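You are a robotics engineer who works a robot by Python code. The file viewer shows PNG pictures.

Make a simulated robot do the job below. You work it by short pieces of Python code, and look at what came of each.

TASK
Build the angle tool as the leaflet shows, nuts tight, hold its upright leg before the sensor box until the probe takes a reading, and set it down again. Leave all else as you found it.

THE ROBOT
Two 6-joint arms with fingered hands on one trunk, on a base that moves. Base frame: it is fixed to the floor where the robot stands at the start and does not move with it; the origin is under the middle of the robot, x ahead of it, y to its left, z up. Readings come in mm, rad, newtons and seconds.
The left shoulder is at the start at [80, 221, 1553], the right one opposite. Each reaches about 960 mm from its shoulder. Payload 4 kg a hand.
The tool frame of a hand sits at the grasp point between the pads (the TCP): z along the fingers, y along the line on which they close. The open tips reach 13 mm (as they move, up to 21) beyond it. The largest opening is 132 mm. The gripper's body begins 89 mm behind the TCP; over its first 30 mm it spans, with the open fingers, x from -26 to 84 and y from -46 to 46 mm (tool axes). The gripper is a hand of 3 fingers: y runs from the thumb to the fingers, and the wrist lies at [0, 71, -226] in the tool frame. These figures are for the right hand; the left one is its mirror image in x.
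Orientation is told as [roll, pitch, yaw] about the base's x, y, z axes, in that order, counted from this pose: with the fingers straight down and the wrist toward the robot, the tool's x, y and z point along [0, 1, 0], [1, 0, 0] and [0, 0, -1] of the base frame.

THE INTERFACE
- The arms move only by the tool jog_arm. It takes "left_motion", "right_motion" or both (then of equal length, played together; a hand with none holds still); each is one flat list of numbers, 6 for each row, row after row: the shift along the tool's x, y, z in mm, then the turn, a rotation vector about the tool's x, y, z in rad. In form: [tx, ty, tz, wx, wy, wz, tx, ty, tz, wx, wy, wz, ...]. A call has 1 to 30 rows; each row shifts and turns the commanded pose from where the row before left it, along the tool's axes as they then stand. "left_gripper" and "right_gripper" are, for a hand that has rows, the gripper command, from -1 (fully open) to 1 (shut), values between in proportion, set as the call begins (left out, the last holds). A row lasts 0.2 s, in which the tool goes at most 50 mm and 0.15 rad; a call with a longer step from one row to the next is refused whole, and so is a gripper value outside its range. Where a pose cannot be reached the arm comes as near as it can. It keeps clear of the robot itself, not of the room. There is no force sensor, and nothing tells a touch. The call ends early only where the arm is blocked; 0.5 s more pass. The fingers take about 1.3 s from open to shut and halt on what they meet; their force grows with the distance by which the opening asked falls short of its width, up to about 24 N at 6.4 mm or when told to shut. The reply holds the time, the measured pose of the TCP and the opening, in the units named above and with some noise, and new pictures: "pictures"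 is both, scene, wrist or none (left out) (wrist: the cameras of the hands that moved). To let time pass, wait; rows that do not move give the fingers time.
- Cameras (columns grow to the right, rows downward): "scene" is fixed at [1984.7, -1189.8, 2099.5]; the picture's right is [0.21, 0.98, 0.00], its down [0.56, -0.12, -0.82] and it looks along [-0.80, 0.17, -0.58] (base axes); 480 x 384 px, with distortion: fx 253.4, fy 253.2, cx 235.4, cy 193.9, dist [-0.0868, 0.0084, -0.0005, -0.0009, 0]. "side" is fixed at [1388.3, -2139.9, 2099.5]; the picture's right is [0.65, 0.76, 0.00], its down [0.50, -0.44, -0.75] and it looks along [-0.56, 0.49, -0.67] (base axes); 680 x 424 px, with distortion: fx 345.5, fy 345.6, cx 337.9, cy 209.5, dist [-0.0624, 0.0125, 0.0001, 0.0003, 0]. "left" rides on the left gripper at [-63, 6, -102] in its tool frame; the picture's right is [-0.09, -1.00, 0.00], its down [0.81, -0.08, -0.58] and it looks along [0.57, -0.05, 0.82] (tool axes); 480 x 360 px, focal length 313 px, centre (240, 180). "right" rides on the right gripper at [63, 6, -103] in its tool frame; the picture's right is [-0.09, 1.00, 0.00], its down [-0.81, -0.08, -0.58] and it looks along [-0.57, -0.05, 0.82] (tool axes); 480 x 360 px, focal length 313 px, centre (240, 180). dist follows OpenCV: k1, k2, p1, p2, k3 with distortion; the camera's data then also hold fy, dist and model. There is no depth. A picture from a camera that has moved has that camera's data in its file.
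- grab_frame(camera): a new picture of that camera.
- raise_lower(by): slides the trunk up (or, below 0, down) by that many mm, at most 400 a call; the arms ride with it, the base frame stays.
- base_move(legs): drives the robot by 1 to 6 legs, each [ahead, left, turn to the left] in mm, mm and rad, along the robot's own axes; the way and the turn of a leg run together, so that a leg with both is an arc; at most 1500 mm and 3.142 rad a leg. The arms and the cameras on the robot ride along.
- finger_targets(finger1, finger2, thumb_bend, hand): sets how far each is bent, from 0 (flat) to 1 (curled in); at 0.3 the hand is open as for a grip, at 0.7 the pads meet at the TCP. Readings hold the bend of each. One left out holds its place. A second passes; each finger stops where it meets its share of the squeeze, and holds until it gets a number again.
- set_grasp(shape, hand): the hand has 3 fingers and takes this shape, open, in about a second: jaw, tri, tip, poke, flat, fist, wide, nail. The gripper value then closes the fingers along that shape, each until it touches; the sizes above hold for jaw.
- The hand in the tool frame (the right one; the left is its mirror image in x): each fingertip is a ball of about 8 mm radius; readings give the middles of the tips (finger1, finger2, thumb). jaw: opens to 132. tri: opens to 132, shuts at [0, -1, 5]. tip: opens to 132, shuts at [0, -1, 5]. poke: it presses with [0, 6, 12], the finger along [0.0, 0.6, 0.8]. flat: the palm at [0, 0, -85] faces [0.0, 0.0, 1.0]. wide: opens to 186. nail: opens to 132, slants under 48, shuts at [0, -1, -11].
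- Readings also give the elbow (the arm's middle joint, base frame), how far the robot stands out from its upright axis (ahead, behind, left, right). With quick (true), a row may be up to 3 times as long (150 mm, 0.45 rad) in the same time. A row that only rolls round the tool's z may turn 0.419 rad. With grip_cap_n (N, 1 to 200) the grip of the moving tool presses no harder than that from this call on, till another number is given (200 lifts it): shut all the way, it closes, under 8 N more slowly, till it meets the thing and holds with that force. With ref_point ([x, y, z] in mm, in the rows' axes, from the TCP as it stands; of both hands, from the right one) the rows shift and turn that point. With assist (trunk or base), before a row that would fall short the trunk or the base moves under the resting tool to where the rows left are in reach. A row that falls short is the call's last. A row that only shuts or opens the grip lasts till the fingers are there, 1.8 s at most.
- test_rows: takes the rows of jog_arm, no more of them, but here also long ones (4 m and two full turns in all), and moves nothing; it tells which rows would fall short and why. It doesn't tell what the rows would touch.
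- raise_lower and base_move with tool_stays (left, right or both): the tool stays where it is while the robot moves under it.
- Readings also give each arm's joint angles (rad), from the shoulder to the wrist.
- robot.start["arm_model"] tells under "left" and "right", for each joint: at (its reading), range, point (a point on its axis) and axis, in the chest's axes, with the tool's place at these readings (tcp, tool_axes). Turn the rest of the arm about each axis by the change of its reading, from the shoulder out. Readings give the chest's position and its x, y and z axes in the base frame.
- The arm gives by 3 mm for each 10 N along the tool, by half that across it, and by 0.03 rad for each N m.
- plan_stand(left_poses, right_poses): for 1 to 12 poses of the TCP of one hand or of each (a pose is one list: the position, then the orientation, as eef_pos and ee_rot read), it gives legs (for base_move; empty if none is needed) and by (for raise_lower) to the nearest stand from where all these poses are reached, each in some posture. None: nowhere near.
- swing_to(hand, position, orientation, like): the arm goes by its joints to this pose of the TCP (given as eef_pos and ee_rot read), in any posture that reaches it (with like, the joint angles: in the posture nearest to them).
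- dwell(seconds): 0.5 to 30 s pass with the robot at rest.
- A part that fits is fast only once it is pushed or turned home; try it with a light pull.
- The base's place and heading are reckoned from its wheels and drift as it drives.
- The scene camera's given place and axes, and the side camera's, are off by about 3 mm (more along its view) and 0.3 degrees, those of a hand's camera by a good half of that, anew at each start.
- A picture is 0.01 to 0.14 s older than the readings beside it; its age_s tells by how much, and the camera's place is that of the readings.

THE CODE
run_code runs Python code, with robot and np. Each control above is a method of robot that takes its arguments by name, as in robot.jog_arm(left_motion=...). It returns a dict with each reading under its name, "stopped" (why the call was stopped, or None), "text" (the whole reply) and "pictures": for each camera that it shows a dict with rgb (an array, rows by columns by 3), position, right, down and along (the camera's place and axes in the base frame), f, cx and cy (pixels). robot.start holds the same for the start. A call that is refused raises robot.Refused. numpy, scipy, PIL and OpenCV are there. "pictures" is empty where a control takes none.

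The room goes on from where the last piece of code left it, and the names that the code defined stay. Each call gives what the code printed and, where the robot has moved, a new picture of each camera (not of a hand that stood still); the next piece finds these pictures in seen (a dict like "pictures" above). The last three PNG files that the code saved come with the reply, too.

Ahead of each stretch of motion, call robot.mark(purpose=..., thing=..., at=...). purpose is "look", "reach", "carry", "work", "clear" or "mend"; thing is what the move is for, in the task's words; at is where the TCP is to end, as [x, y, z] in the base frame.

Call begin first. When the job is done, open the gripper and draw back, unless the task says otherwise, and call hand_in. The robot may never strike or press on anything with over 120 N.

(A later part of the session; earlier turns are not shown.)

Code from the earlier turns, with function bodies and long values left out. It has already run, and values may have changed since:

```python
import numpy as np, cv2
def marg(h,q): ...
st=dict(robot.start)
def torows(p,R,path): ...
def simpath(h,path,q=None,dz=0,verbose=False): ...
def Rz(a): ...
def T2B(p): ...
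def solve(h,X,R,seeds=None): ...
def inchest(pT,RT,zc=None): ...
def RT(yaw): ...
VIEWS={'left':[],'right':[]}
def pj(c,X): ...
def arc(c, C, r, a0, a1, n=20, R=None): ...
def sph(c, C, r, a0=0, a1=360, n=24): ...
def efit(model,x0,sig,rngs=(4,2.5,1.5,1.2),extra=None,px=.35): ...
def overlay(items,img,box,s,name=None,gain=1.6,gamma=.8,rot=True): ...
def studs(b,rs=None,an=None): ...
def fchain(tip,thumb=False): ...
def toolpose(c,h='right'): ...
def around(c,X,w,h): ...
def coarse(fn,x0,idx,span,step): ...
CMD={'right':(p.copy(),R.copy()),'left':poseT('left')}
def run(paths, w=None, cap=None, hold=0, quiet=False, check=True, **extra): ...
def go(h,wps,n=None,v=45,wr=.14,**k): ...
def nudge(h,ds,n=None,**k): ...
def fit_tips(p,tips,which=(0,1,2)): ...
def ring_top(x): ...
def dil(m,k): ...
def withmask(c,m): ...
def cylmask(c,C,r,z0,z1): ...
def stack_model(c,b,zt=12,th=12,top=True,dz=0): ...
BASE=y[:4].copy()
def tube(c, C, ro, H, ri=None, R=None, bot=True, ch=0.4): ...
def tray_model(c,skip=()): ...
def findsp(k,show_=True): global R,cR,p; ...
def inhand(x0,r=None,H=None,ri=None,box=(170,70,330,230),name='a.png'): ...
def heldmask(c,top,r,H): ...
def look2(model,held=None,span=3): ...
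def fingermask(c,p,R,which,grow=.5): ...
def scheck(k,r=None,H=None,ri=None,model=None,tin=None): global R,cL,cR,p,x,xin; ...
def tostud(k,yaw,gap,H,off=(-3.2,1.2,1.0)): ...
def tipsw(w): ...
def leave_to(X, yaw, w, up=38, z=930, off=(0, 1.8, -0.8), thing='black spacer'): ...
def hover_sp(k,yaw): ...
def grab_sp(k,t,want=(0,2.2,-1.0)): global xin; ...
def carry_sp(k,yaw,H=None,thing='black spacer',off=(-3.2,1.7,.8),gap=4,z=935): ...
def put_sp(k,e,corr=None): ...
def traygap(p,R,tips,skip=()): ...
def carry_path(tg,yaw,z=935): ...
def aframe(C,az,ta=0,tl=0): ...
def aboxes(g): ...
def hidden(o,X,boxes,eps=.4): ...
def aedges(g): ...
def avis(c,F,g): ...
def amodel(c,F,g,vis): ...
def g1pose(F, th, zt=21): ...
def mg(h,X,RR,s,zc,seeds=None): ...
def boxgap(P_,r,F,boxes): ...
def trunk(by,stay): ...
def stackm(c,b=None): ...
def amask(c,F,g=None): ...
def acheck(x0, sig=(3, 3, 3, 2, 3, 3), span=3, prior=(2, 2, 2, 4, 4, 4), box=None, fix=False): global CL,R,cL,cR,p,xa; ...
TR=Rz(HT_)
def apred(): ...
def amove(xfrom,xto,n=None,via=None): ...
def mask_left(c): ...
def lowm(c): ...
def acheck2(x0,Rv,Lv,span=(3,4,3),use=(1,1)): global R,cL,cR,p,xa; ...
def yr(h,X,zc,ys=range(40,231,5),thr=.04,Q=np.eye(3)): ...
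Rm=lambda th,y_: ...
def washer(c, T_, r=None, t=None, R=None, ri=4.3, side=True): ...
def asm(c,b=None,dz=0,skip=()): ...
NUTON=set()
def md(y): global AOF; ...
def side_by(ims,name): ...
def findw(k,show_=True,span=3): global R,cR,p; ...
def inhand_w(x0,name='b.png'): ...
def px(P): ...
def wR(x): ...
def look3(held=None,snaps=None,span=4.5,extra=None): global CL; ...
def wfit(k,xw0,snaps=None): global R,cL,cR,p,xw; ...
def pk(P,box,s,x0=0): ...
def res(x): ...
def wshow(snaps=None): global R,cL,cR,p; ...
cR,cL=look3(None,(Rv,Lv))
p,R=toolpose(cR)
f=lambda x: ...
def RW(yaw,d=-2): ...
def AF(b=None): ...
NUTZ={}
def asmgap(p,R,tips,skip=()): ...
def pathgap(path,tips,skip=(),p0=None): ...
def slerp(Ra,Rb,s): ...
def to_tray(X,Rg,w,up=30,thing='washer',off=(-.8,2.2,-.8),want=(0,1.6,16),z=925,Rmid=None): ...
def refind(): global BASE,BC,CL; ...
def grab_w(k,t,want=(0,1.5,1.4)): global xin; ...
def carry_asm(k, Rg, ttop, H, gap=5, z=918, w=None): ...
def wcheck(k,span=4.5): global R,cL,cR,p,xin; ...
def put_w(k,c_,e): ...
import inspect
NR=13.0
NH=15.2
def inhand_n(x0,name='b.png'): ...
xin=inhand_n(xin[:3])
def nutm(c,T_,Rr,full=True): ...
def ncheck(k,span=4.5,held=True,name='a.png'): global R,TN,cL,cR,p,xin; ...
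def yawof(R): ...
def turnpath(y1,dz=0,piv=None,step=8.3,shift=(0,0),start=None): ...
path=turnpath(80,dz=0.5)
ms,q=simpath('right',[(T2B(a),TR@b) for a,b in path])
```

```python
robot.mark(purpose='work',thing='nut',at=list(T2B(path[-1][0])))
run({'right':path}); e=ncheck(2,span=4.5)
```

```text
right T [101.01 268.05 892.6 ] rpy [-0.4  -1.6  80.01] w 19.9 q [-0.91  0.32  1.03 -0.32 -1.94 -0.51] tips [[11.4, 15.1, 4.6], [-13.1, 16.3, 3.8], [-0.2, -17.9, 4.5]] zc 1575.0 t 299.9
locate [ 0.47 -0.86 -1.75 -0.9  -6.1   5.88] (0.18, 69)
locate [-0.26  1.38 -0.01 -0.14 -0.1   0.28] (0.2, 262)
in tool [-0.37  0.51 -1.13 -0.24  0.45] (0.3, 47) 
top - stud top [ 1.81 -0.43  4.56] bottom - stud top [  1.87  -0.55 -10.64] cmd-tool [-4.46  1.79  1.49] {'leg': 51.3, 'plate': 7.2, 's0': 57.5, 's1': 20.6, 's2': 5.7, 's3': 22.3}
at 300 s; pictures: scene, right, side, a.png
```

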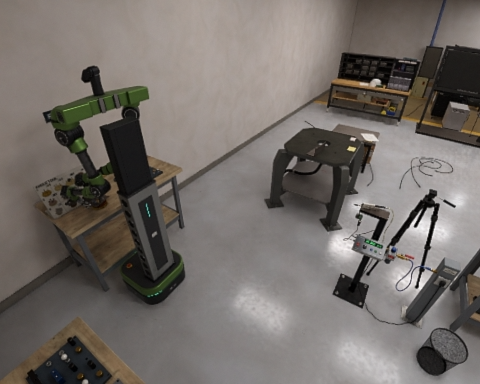

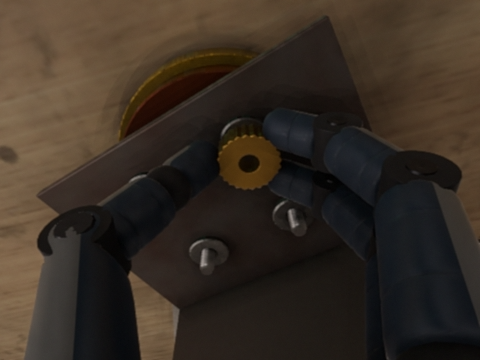

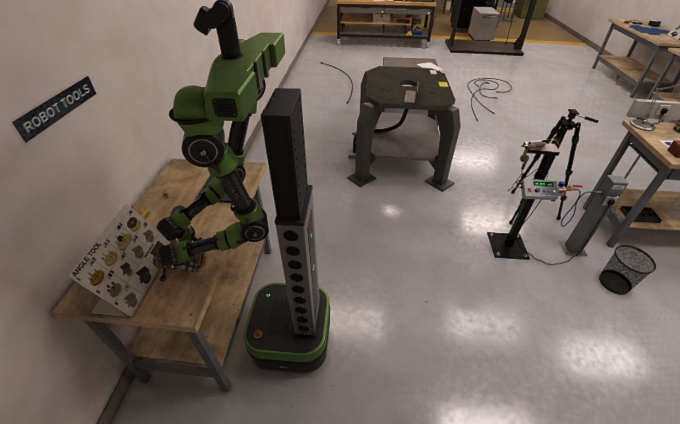

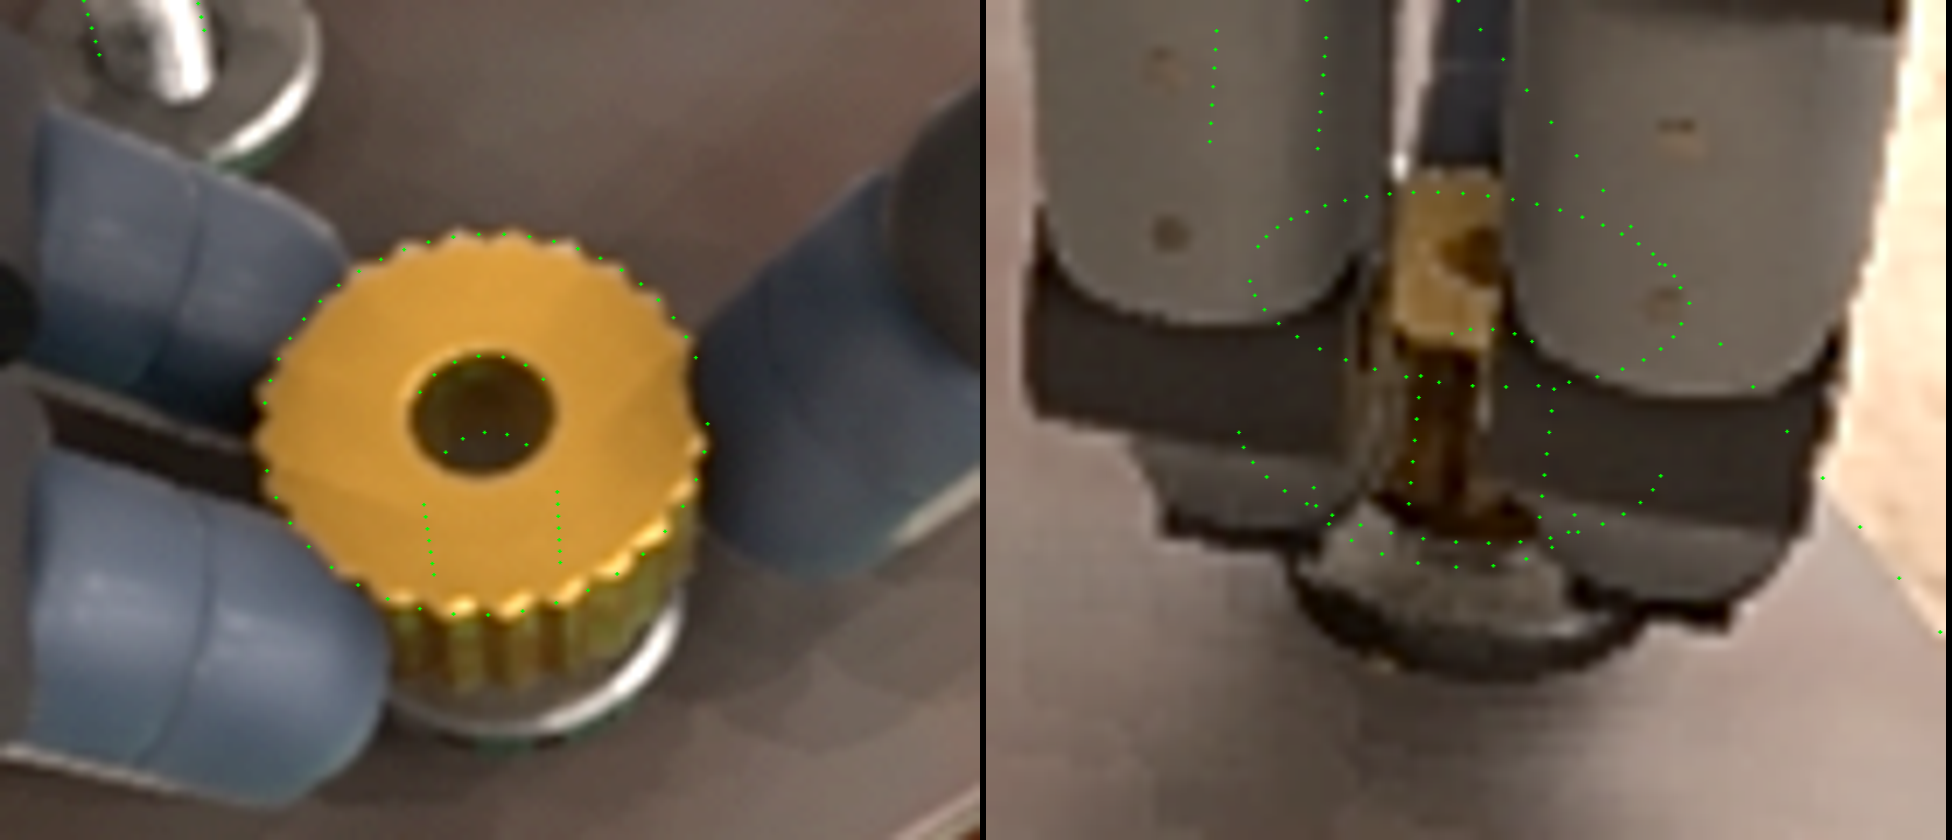

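```python
print(CMD['right'][0],p)
def noff(yaw): 
    s=np.clip((205-yaw)/125,-.1,1.1);return np.array([-2.1,3.1,-.3])+s*np.array([-1.0,-.8,1.8])
def npose(k,yaw,top,tz=.8):
    Rg=RW(yaw);return (studs(BASE)[k]+[0,0,54+top]+noff(yaw)-Rg@[-.4,1.7,tz],Rg)
def npath(k,y0,y1,top0,top1,tz=.8,step=8.3):
    n=int(np.ceil(abs(y1-y0)/step));return [npose(k,y0+(y1-y0)*i/n,top0+(top1-top0)*i/n,tz) for i in range(1,n+1)]
print(npose(2,80,6.3)[0])
path=npath(2,80,212,5,6.3)
print(pathgap(path,tipsw(32),skip=(2,)))
ms,q=simpath('right',[(T2B(a),TR@b) for a,b in path]);print(np.round(ms,2),q)
nudge('right',[[0,0,0]],n=[1],w=32,cap=200,quiet=True)
run({'right':path})
NUTON.add(2)
def nfix(k,top,name='a.png',span=3):
    # nut on its stud: height of its top over the stud's top, and the hand relative to it
    global cR,cL,p,R,TN,xin
    S=studs(BASE)[k]+[0,0,54];ex=lambda c:dil(cylmask(c,S+[0,0,top],NR,-NH,1),4)
    cR,cL=look3(None,span=span,extra=ex);p,R=toolpose(cR)
    a=withmask(cR,fingermask(cR,p,R,[0],.2));b=withmask(cL,fingermask(cL,p,R,[0,1,2],.8));I=np.eye(3)
    f=lambda x:nutm(b,S+x,I)
    x0=coarse(f,np.array([0,0,top]),(2,),(2.,),(.25,));x,sd,q=efit(f,x0,[.4,.4,1],(1.5,1.2,1));TN=S+x
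    g=lambda y:nutm(a,TN+[y[0],y[1],0],I)
    y0=coarse(g,np.zeros(2),(0,1),(2.25,2.25),(.75,.75));y,sd2,q2=efit(g,y0,[1,1],(1.5,1.2,1));t=R.T@(TN+[y[0],y[1],0]-p)
    print('nut top - stud top',x,q,'right cam shift',y,q2,'top in tool',t,'cmd-tool',CMD['right'][0]-p)
    it=[(dict(c,img=cR['img']),X) for c,X in g(y)]+nutm(cL,TN,I)+[(cL,arc(cL,TN-[0,0,NH],8,-90,90,12))]+asm(cR)+asm(cL)
    side_by([overlay(it,cR['img'],around(cR,TN,70,60),7,gain=1.9),overlay(it,cL['img'],around(cL,TN-[0,0,9],40,35),12,gain=1.5,gamma=.75)],name);xin=np.r_[t,0,0];return x[2],t
top,t=nfix(2,6.3)
```

```text
[ 97.72 267.32 892.97] [102.18 265.53 891.47]
[ 97.02 267.04 896.6 ]
(9.2, 'plate', array([ 98., 267., 894.]))
[0.1  0.14 0.19 0.25 0.32 0.39 0.47 0.55 0.63 0.72 0.81 0.89 0.86 0.69 0.5  0.3 ] [-0.88 -0.01  0.    1.46 -0.26 -0.83 -2.7 ]
right T [103.81 270.21 894.3 ] rpy [   0.4    -2.18 -148.15] w 33.4 q [-0.89 -0.01  1.46 -0.28 -0.84 -2.69] tips [[12.2, 23.0, 5.9], [-11.3, 23.8, 4.6], [0.0, -25.3, 3.4]] zc 1575.7 t 304.9
locate [ 0.74 -0.75  1.39 10.47  5.8   3.41] (0.19, 56)
locate [ 0.05  1.45 -0.26 -0.79 -0.09 -0.32] (0.21, 266)
nut top - stud top [-0.72 -0.43  6.7 ] (0.24, 50) right cam shift [0.22 1.33] (0.36, 51) top in tool [-0.66  2.88  0.65] cmd-tool [-2.68  1.85 -0.59]
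at 305 s; pictures: scene, right, side, a.png
```

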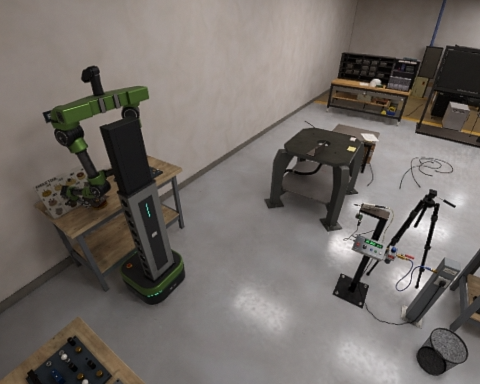

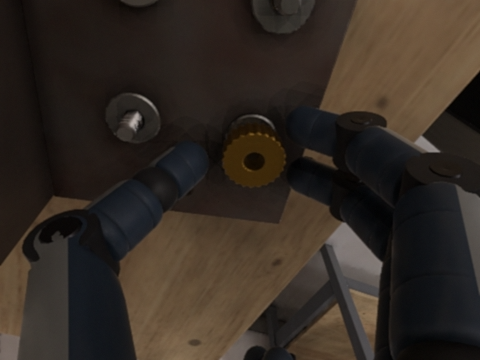

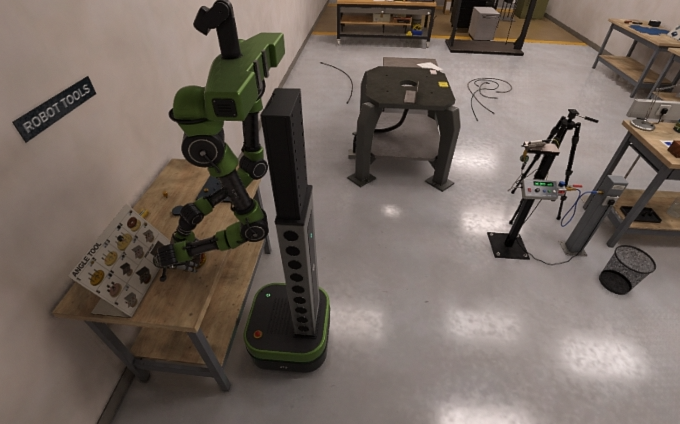

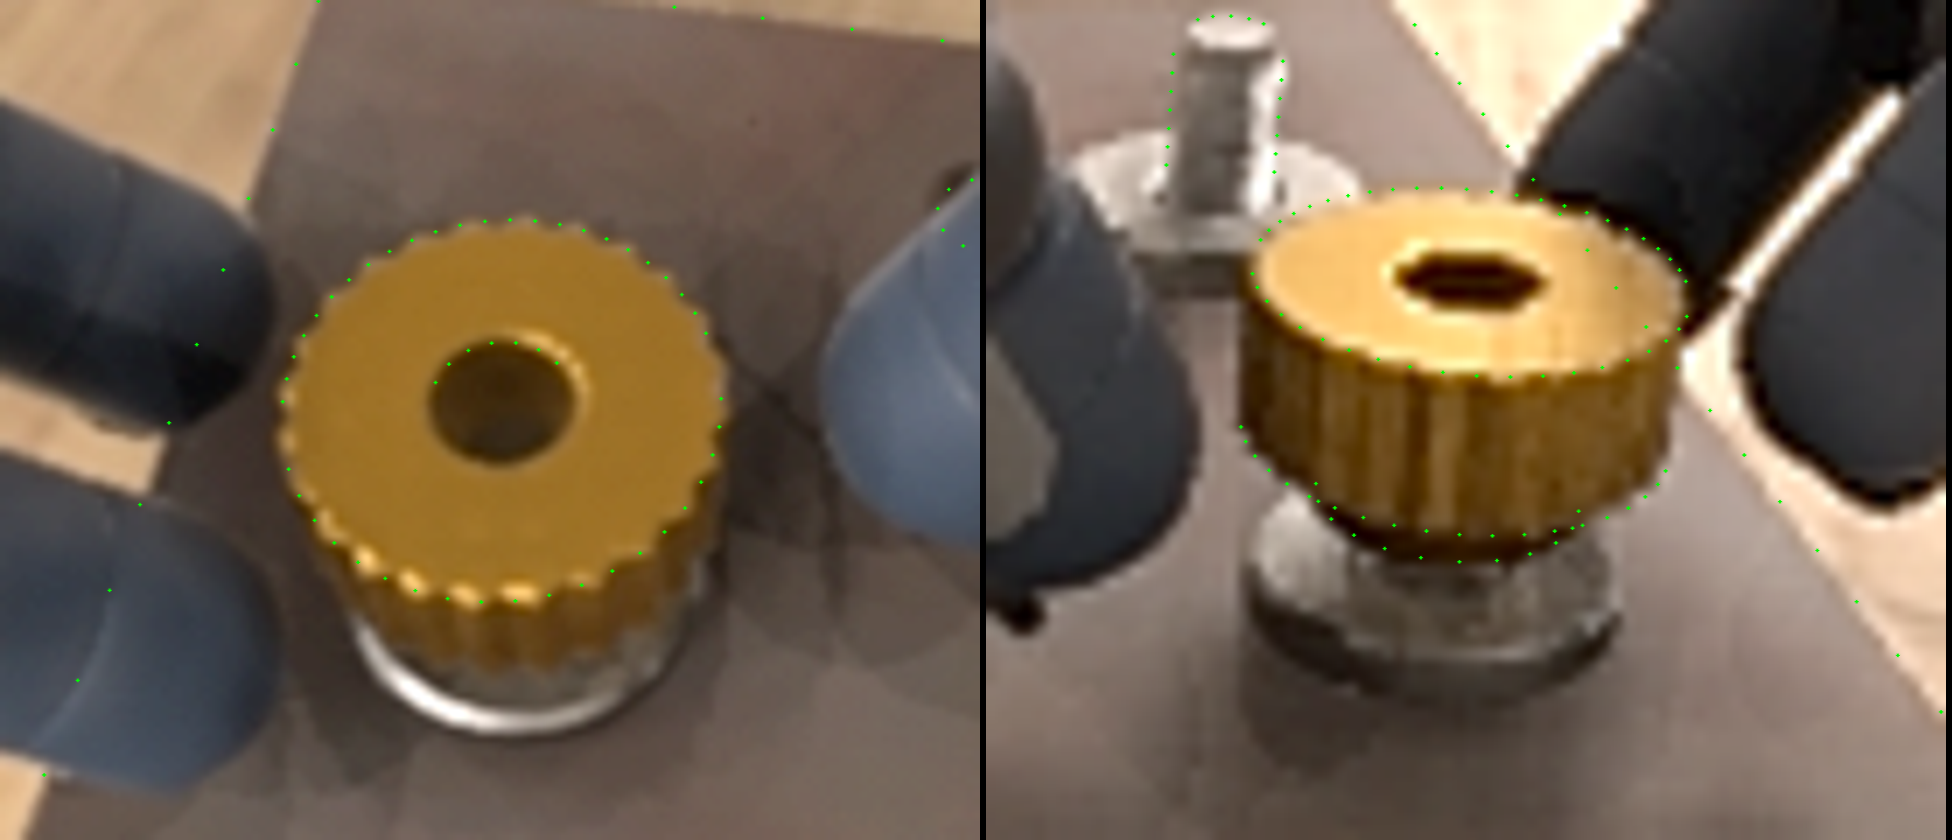

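```python
print(len(VIEWS['left']),VIEWS['left'][-1].keys())
import cv2
def gray(P): return np.asarray(P['rgb'],np.float32).mean(2)
def shift(Pa,Pb,box,ch=None):
    x0,y0,x1,y1=[int(v) for v in box];A=np.asarray(Pa['rgb'],np.float32);B=np.asarray(Pb['rgb'],np.float32)
    from scipy.ndimage import map_coordinates,gaussian_filter
    from scipy.optimize import minimize
    A=gaussian_filter(A,(.6,.6,0));B=gaussian_filter(B,(.6,.6,0));yy,xx=np.mgrid[y0:y1,x0:x1];a=A[yy,xx].ravel();a=a-a.mean()
    def f(d):
        b=np.stack([map_coordinates(B[...,k],[yy+d[1],xx+d[0]],order=3) for k in range(3)],-1).ravel();b=b-b.mean();return -a@b/np.linalg.norm(a)/np.linalg.norm(b)
    best=min(((f((0,v)),v) for v in np.arange(-8,8.1,1)))[1]
    r=minimize(f,[0,best],method='Nelder-Mead',options=dict(xatol=.01,fatol=1e-6,initial_simplex=[[0,best],[.4,best],[0,best+.4]]));return r.x.round(2),round(-r.fun,3)
uv=pj(cL,[TN])[0];print(uv, pj(cL,[TN-[0,0,1]])[0]-uv)
L=VIEWS['left'];uw=pj(cL,[studs(BASE)[2]+[0,10,39]])[0]
for i in (-4,-3,-2):
    print(i,shift(L[i],L[-1],(uv[0]-9,uv[1]-4,uv[0]+10,uv[1]+5)),shift(L[i],L[-1],(uw[0]-14,uw[1]-3,uw[0]+14,uw[1]+7)))
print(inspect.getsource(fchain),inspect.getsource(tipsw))
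for w in (18,32,50,70,90,110,132):
    t_=tipsw(w);print(w,np.round(fchain(t_[2],True),1).tolist(),np.round(fchain(t_[0],False),1).tolist())
side_by([overlay([],L[-1],(0,0,480,360),3,gain=1.4,gamma=.8)],'a.png')
```

```text
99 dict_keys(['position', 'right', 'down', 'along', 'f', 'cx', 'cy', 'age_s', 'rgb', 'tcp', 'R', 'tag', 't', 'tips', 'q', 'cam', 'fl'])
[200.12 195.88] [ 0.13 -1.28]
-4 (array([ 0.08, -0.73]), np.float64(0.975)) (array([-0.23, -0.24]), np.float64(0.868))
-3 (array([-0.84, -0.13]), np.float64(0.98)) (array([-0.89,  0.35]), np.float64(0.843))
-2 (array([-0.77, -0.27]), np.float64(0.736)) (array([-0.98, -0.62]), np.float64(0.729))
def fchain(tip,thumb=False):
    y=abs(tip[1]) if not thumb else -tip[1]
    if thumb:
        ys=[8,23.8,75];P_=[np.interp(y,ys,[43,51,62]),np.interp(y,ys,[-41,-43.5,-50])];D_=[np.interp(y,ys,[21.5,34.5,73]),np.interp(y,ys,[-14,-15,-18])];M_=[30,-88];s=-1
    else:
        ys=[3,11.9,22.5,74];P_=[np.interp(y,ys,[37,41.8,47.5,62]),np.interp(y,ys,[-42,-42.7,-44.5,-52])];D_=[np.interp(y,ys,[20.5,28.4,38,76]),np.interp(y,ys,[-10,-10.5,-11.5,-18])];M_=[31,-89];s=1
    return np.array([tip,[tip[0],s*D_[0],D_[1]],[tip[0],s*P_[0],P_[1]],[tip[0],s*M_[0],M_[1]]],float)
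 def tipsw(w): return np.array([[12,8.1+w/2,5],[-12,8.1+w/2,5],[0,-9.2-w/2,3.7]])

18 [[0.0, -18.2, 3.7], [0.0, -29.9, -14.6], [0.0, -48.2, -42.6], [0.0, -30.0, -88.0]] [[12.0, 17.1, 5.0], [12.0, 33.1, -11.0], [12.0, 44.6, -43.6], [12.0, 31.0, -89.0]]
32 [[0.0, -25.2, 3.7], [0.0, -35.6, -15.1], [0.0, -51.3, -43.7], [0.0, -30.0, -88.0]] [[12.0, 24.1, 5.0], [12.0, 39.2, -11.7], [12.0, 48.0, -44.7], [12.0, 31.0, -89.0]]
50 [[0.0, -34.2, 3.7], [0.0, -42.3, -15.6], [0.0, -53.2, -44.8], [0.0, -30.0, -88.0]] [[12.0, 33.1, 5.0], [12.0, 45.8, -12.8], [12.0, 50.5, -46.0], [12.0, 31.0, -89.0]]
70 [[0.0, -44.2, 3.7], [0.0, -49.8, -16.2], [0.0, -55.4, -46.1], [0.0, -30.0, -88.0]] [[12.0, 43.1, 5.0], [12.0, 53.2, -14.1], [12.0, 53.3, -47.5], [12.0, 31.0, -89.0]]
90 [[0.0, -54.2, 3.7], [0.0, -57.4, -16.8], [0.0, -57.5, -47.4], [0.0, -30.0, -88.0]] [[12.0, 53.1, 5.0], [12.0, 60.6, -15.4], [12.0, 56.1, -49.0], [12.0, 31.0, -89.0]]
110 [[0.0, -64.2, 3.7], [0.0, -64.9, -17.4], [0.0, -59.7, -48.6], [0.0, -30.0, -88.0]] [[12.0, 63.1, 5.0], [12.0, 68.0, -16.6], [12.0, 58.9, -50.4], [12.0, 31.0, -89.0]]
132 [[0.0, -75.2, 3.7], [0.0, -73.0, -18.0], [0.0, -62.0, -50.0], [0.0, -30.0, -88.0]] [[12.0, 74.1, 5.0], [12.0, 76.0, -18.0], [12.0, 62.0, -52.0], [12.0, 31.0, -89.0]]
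at 305 s; pictures: a.png
```

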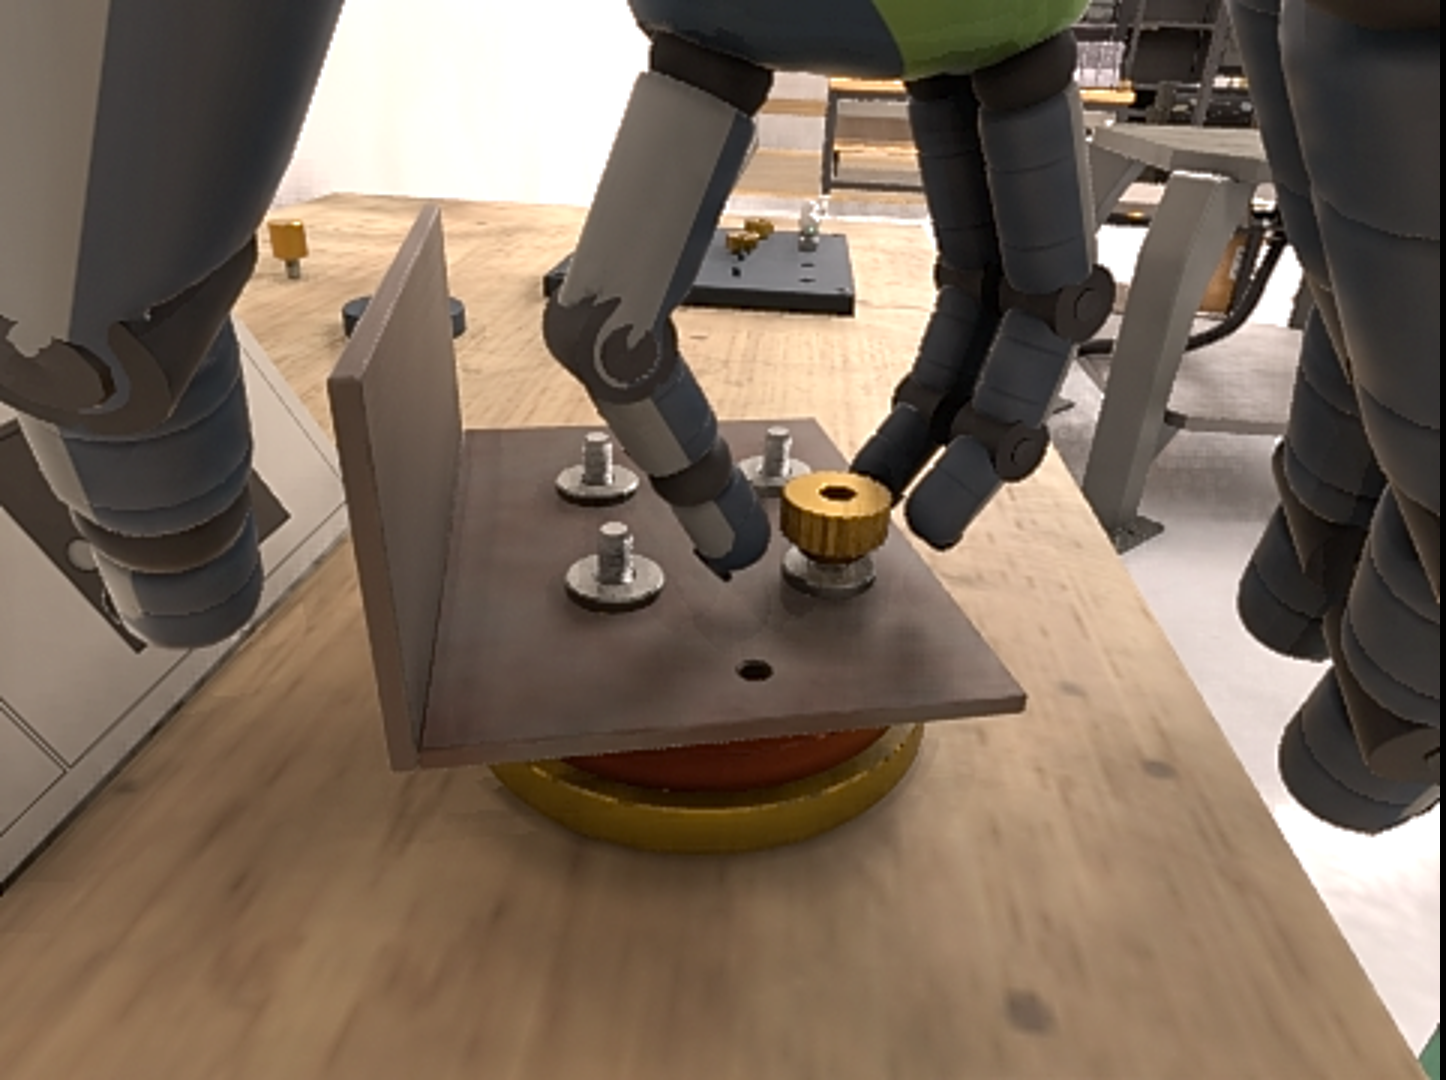

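```python
WS=100.
def thumbpose(X,yaw,w=WS,off=None,tt=None):
    Rg=RT(yaw);tt=tipsw(w)[2] if tt is None else tt
    return (np.array(X,float)-Rg@tt+(noff(yaw) if off is None else off),Rg)
ZTH=886.5
for k in range(4):
    S=studs(BASE)[k];print(k,S.round())
    for yaw in (105,120,135,150,165,180,195,205,212):
        ms=[];gs=[]
        for a in range(0,360,45):
            X=np.r_[S[:2]+21*np.array([np.cos(np.radians(a)),np.sin(np.radians(a))]),ZTH];pg,Rg=thumbpose(X,yaw)
            Xc,Rc=inchest(pg,Rg,1576);q=solve('right',Xc,Rc,seeds=[(-.5,-2.2),(-.6,-1.)]);ms.append(-1 if q is None else marg('right',q))
            NZ=NUTZ;NUTZ={j:891 for j in range(4)};g=asmgap(pg-noff(yaw),Rg,tipsw(WS),skip=(k,));NUTZ=NZ;g.pop('plate');kk=min(g,key=g.get);gs.append((g[kk],kk))
        print('  ',yaw,round(min(ms),2),min(gs))
```

```text
0 [165. 226. 834.]
   105 0.25 (-1.3, 'leg')
   120 0.33 (10.7, 'leg')
   135 0.44 (1.3, 's2')
   150 0.58 (-0.0, 's2')
   165 0.75 (3.5, 's2')
   180 0.91 (10.5, 'leg')
   195 0.55 (10.4, 'leg')
   205 0.24 (10.4, 'leg')
   212 -0.01 (10.5, 'leg')
1 [151. 280. 834.]
   105 -1 (10.3, 'leg')
   120 0.34 (10.4, 'leg')
   135 0.43 (10.6, 'leg')
   150 0.55 (10.7, 'leg')
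   165 0.7 (10.4, 'leg')
   180 0.8 (10.2, 'leg')
   195 0.71 (10.1, 'leg')
   205 0.43 (10.2, 'leg')
   212 0.21 (10.2, 'leg')
2 [101. 266. 834.]
   105 0.17 (11.1, 's1')
   120 0.25 (11.0, 's1')
   135 0.34 (10.8, 's1')
   150 0.47 (10.7, 's1')
   165 0.62 (10.6, 's1')
   180 0.7 (10.5, 's1')
   195 0.75 (10.5, 's1')
   205 0.55 (10.5, 's1')
   212 0.33 (10.5, 's1')
3 [115. 212. 834.]
   105 0.16 (11.1, 's0')
   120 0.25 (11.0, 's0')
   135 0.36 (10.8, 's0')
   150 0.51 (10.7, 's0')
   165 0.68 (10.6, 's0')
   180 0.81 (10.5, 's0')
   195 0.65 (10.5, 's0')
   205 0.35 (10.5, 's0')
   212 0.1 (10.5, 's0')
at 305 s; pictures: none, as the robot has not moved
```

```python
def thumbpose(X,yaw,w=WS,off=None,tt=None):
    Rg=RW(yaw);tt=tipsw(w)[2] if tt is None else tt
    return (np.array(X,float)-Rg@tt+(noff(yaw) if off is None else off),Rg)
def ring(C,r,a,z): return np.r_[C[:2]+r*np.array([np.cos(np.radians(a)),np.sin(np.radians(a))]),z]
C2=TN+[0,.6,0]
robot.mark(purpose='work',thing='nut',at=list(T2B(thumbpose(ring(C2,24,32,ZTH),212)[0])))
go('right',[thumbpose(ring(C2,24.5,32,ZTH),212)],n=[4],w=WS)
def thumbfix(k,top,name='a.png'):
    # thumb ball in T from both hand cameras, nut height from the left one
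    global cR,cL,p,R,TN
    S=studs(BASE)[k]+[0,0,54];ex=lambda c:dil(cylmask(c,S+[0,0,top],NR,-NH,1),4)
    cR,cL=look3(None,span=3,extra=ex);p,R=toolpose(cR);I=np.eye(3)
    b=withmask(cL,fingermask(cL,p,R,[0,1,2],.8));f=lambda x:nutm(b,S+x,I)
    x0=coarse(f,np.array([0,0,top]),(2,),(3.,),(.25,));x,sd,q=efit(f,x0,[.4,.4,1],(1.5,1.2,1));TN=S+x
    tt=np.array(st['right_fingertips'][2]);B=p+R@tt
    print('nut top - stud top',x,q,'thumb (reading)',tt,'ball - nut',B-TN,'r',np.hypot(*(B-TN)[:2]).round(1),'cmd-tool',CMD['right'][0]-p)
    it=nutm(cR,TN,I)+nutm(cL,TN,I)+[(cL,arc(cL,TN-[0,0,NH],8,-90,90,12))]+asm(cR)+asm(cL)+[(c,sph(c,B,8)) for c in (cR,cL)]
    side_by([overlay(it,cR['img'],around(cR,(TN+B)/2,80,65),6,gain=1.9),overlay(it,cL['img'],around(cL,(TN+B)/2-[0,0,2],48,40),10,gain=1.5,gamma=.75)],name);return x[2],B
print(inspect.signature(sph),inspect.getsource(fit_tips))
top,B=thumbfix(2,6.7)
```

```text
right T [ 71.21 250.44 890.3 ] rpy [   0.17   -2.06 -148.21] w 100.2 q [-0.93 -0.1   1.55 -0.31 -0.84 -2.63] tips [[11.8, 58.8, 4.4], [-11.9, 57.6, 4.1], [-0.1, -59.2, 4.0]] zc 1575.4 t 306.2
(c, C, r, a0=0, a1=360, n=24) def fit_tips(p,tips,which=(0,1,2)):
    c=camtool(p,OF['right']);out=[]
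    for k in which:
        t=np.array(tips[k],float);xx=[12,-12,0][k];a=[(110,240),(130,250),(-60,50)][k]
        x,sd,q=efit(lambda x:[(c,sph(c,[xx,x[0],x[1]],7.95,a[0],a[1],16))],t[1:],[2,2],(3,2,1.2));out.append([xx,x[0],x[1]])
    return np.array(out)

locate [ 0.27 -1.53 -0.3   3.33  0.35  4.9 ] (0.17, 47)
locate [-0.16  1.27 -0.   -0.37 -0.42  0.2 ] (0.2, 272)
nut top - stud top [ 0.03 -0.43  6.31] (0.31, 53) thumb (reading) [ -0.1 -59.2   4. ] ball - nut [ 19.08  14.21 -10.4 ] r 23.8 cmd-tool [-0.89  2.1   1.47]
at 306 s; pictures: scene, right, side, a.png
```

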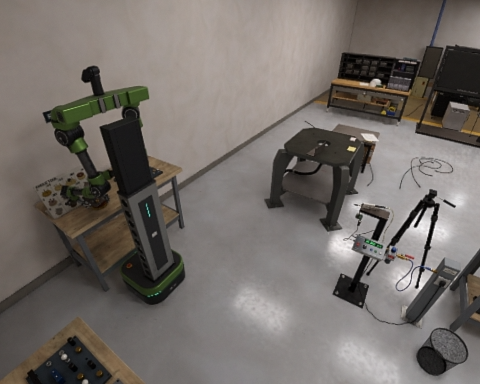

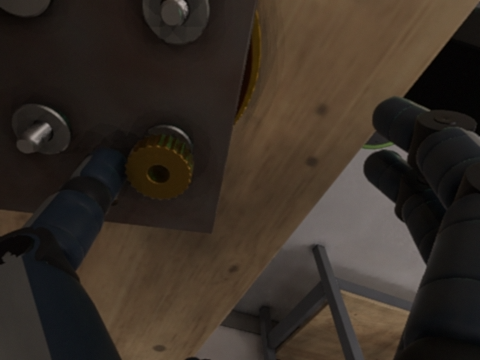

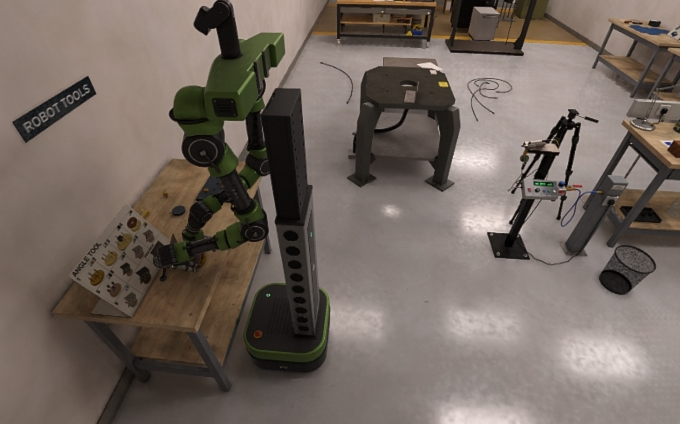

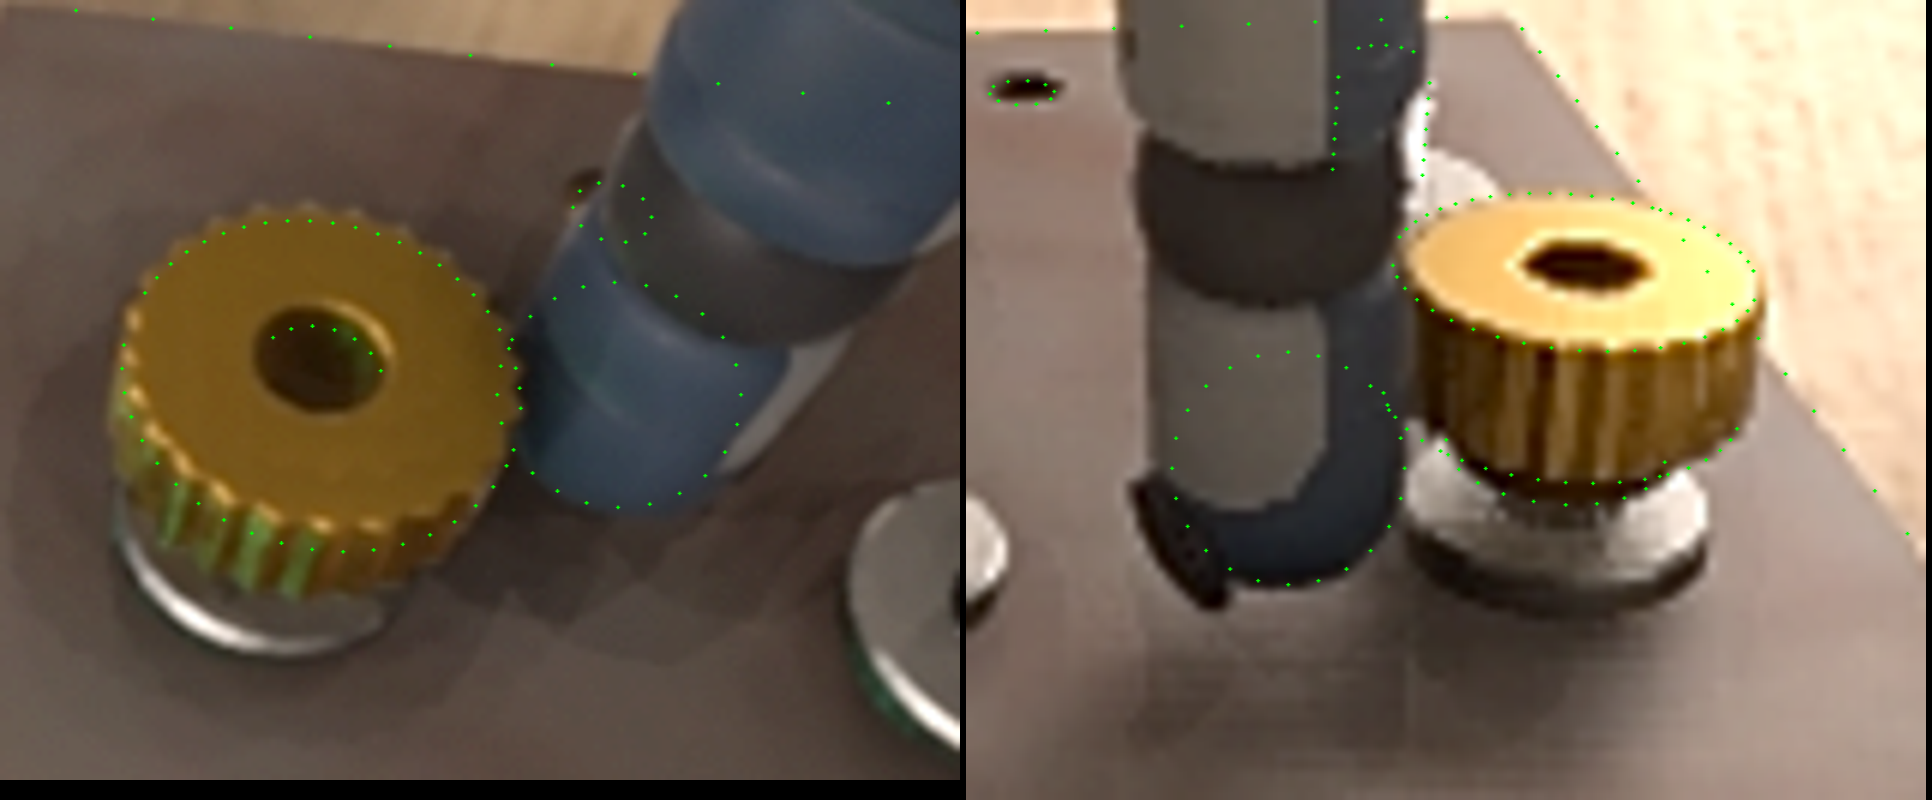

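```python
def orbit(C,a0,turn,r0,r,z,yaw,off,tt,step=15,out=None):
    n=int(round(turn/step));path=[]
    for i in range(1,n+1):
        rr=r+(r0-r)*max(0,1-i/2)
        if out and i>n-2: rr=r+(out-r)*(i-n+2)/2
        path.append(thumbpose(ring(C,rr,a0-turn*i/n,z),yaw,off=off,tt=tt))
    return path
TT=np.array([0,-59.3,4.0]);OFFS=np.array([-1.6,2.4,1.2]);C2=TN+[-.3,1.0,0]
path=orbit(C2,34,360,23,18.8,884.6,212,OFFS,TT)
print(CMD['right'][0],path[0][0],path[-1][0])
run({'right':path}); top,B=thumbfix(2,5)
```

```text
[ 68.77 251.38 891.86] [ 68.57 244.82 891.87] [ 64.39 248.52 891.87]
right T [ 67.28 248.12 890.7 ] rpy [   0.17   -2.06 -148.1 ] w 100.5 q [-0.93 -0.12  1.56 -0.31 -0.85 -2.63] tips [[11.8, 58.8, 4.4], [-11.9, 57.6, 4.1], [-0.2, -60.3, 3.7]] zc 1575.4 t 311.5
locate [ 0.77 -1.81 -0.4  -1.07  2.37  9.33] (0.25, 52)
locate [-0.16  1.39 -0.17 -0.61  0.04 -0.65] (0.2, 274)
nut top - stud top [ 0.2  -0.28  5.86] (0.27, 45) thumb (reading) [ -0.2 -60.3   3.7] ball - nut [15.98 11.95 -8.96] r 19.9 cmd-tool [-1.45  1.99  0.48]
at 311 s; pictures: scene, right, side, a.png
```

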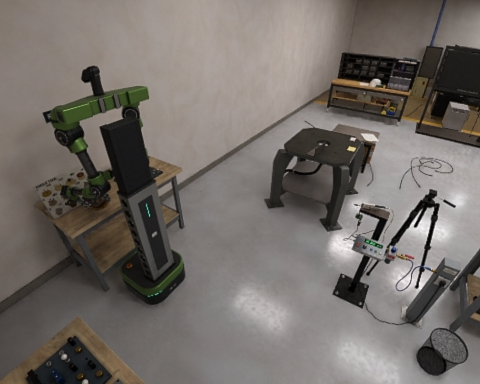

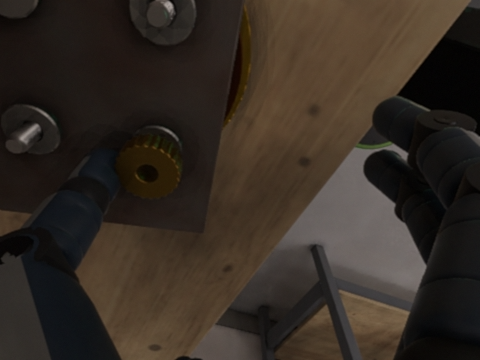

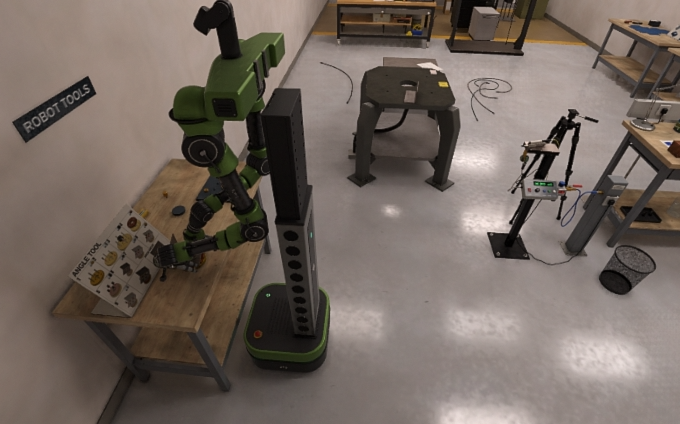

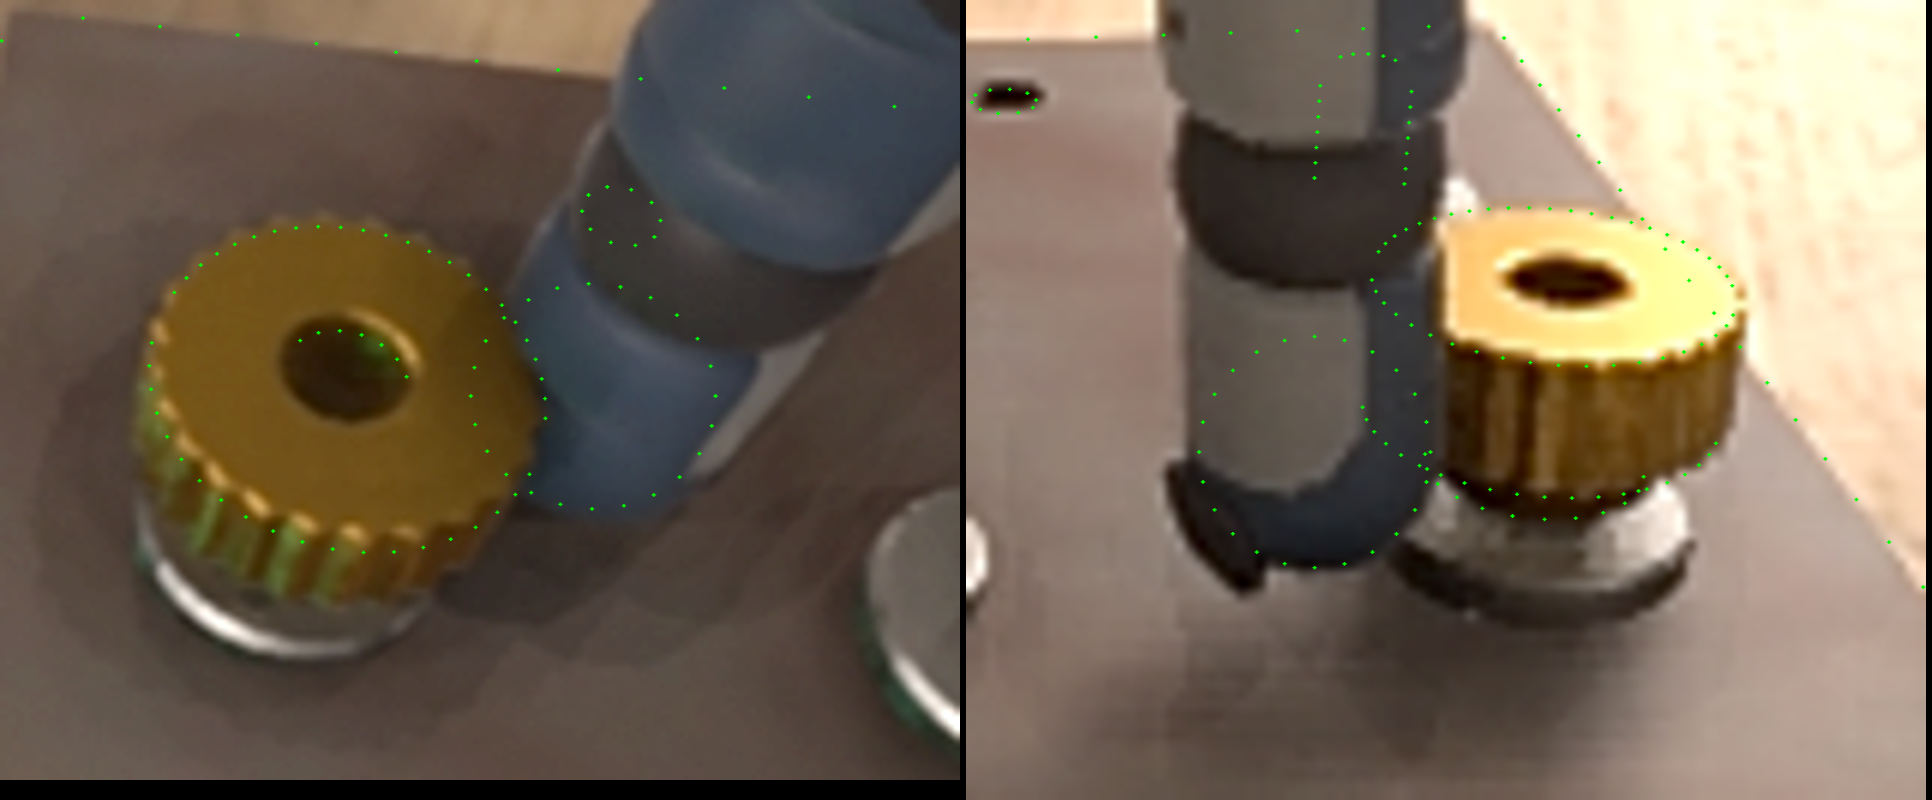

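```python
L=VIEWS['left'];REF=L[-3];print([v['t'] for v in L[-6:]])
def drop(k,Pref,P,top0):
    # descent of the nut on stud k between two pictures of the left camera, against the plate
    c=Pref['cam'];S=studs(BASE)[k];T0=S+[0,0,54+top0];uv=pj(c,[T0])[0];dv=(pj(c,[T0-[0,0,1]])[0]-uv)
    d,q=shift(Pref,P,(uv[0]-9,uv[1]-4,uv[0]+10,uv[1]+5))
    g=pj(P['cam'],[T0])[0]-uv
    return round(float((d-g)@dv/(dv@dv)),2),(d-g).round(2),q
for i in (-6,-5,-4,-3,-2,-1): print(L[i]['t'],drop(2,REF,L[i],6.7))
```

```text
[295.4, 296.1, 299.9, 304.9, 306.2, 311.5]
295.4 (-0.5, array([-0.14,  0.63]), np.float64(0.973))
296.1 (-0.44, array([-0.22,  0.55]), np.float64(0.981))
299.9 (-0.23, array([-0.07,  0.29]), np.float64(0.74))
304.9 (0.0, array([0., 0.]), np.float64(1.0))
306.2 (-0.02, array([0.19, 0.05]), np.float64(0.974))
311.5 (0.51, array([ 0.27, -0.63]), np.float64(0.967))
at 311 s; pictures: none, as the robot has not moved
```

```python
path=orbit(C2,34,360,18.8,17.3,884.6,212,OFFS,TT)
run({'right':path}); top,B=thumbfix(2,4.5); print(drop(2,REF,VIEWS['left'][-1],6.7))
```

```text
right T [ 62.95 249.4  891.4 ] rpy [   0.06   -2.35 -147.64] w 100.5 q [-0.94 -0.12  1.57 -0.3  -0.85 -2.64] tips [[11.8, 58.8, 4.4], [-11.9, 57.6, 4.1], [-0.7, -59.7, 4.0]] zc 1577.9 t 316.7
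locate [-1.51  3.16  1.46  0.04 -0.24 -1.56] (0.11, 9)
locate [ 2.03  1.25 -1.88 -1.19  0.12  0.78] (0.41, 70)
nut top - stud top [ 0.31 -0.09  2.87] (0.22, 17) thumb (reading) [ -0.7 -59.7   4. ] ball - nut [ 8.2  18.89 -4.22] r 20.6 cmd-tool [ 3.69 -5.05 -1.28]
(0.57, array([-6.86, -1.45]), np.float64(0.605))
at 317 s; pictures: scene, right, side, a.png
```

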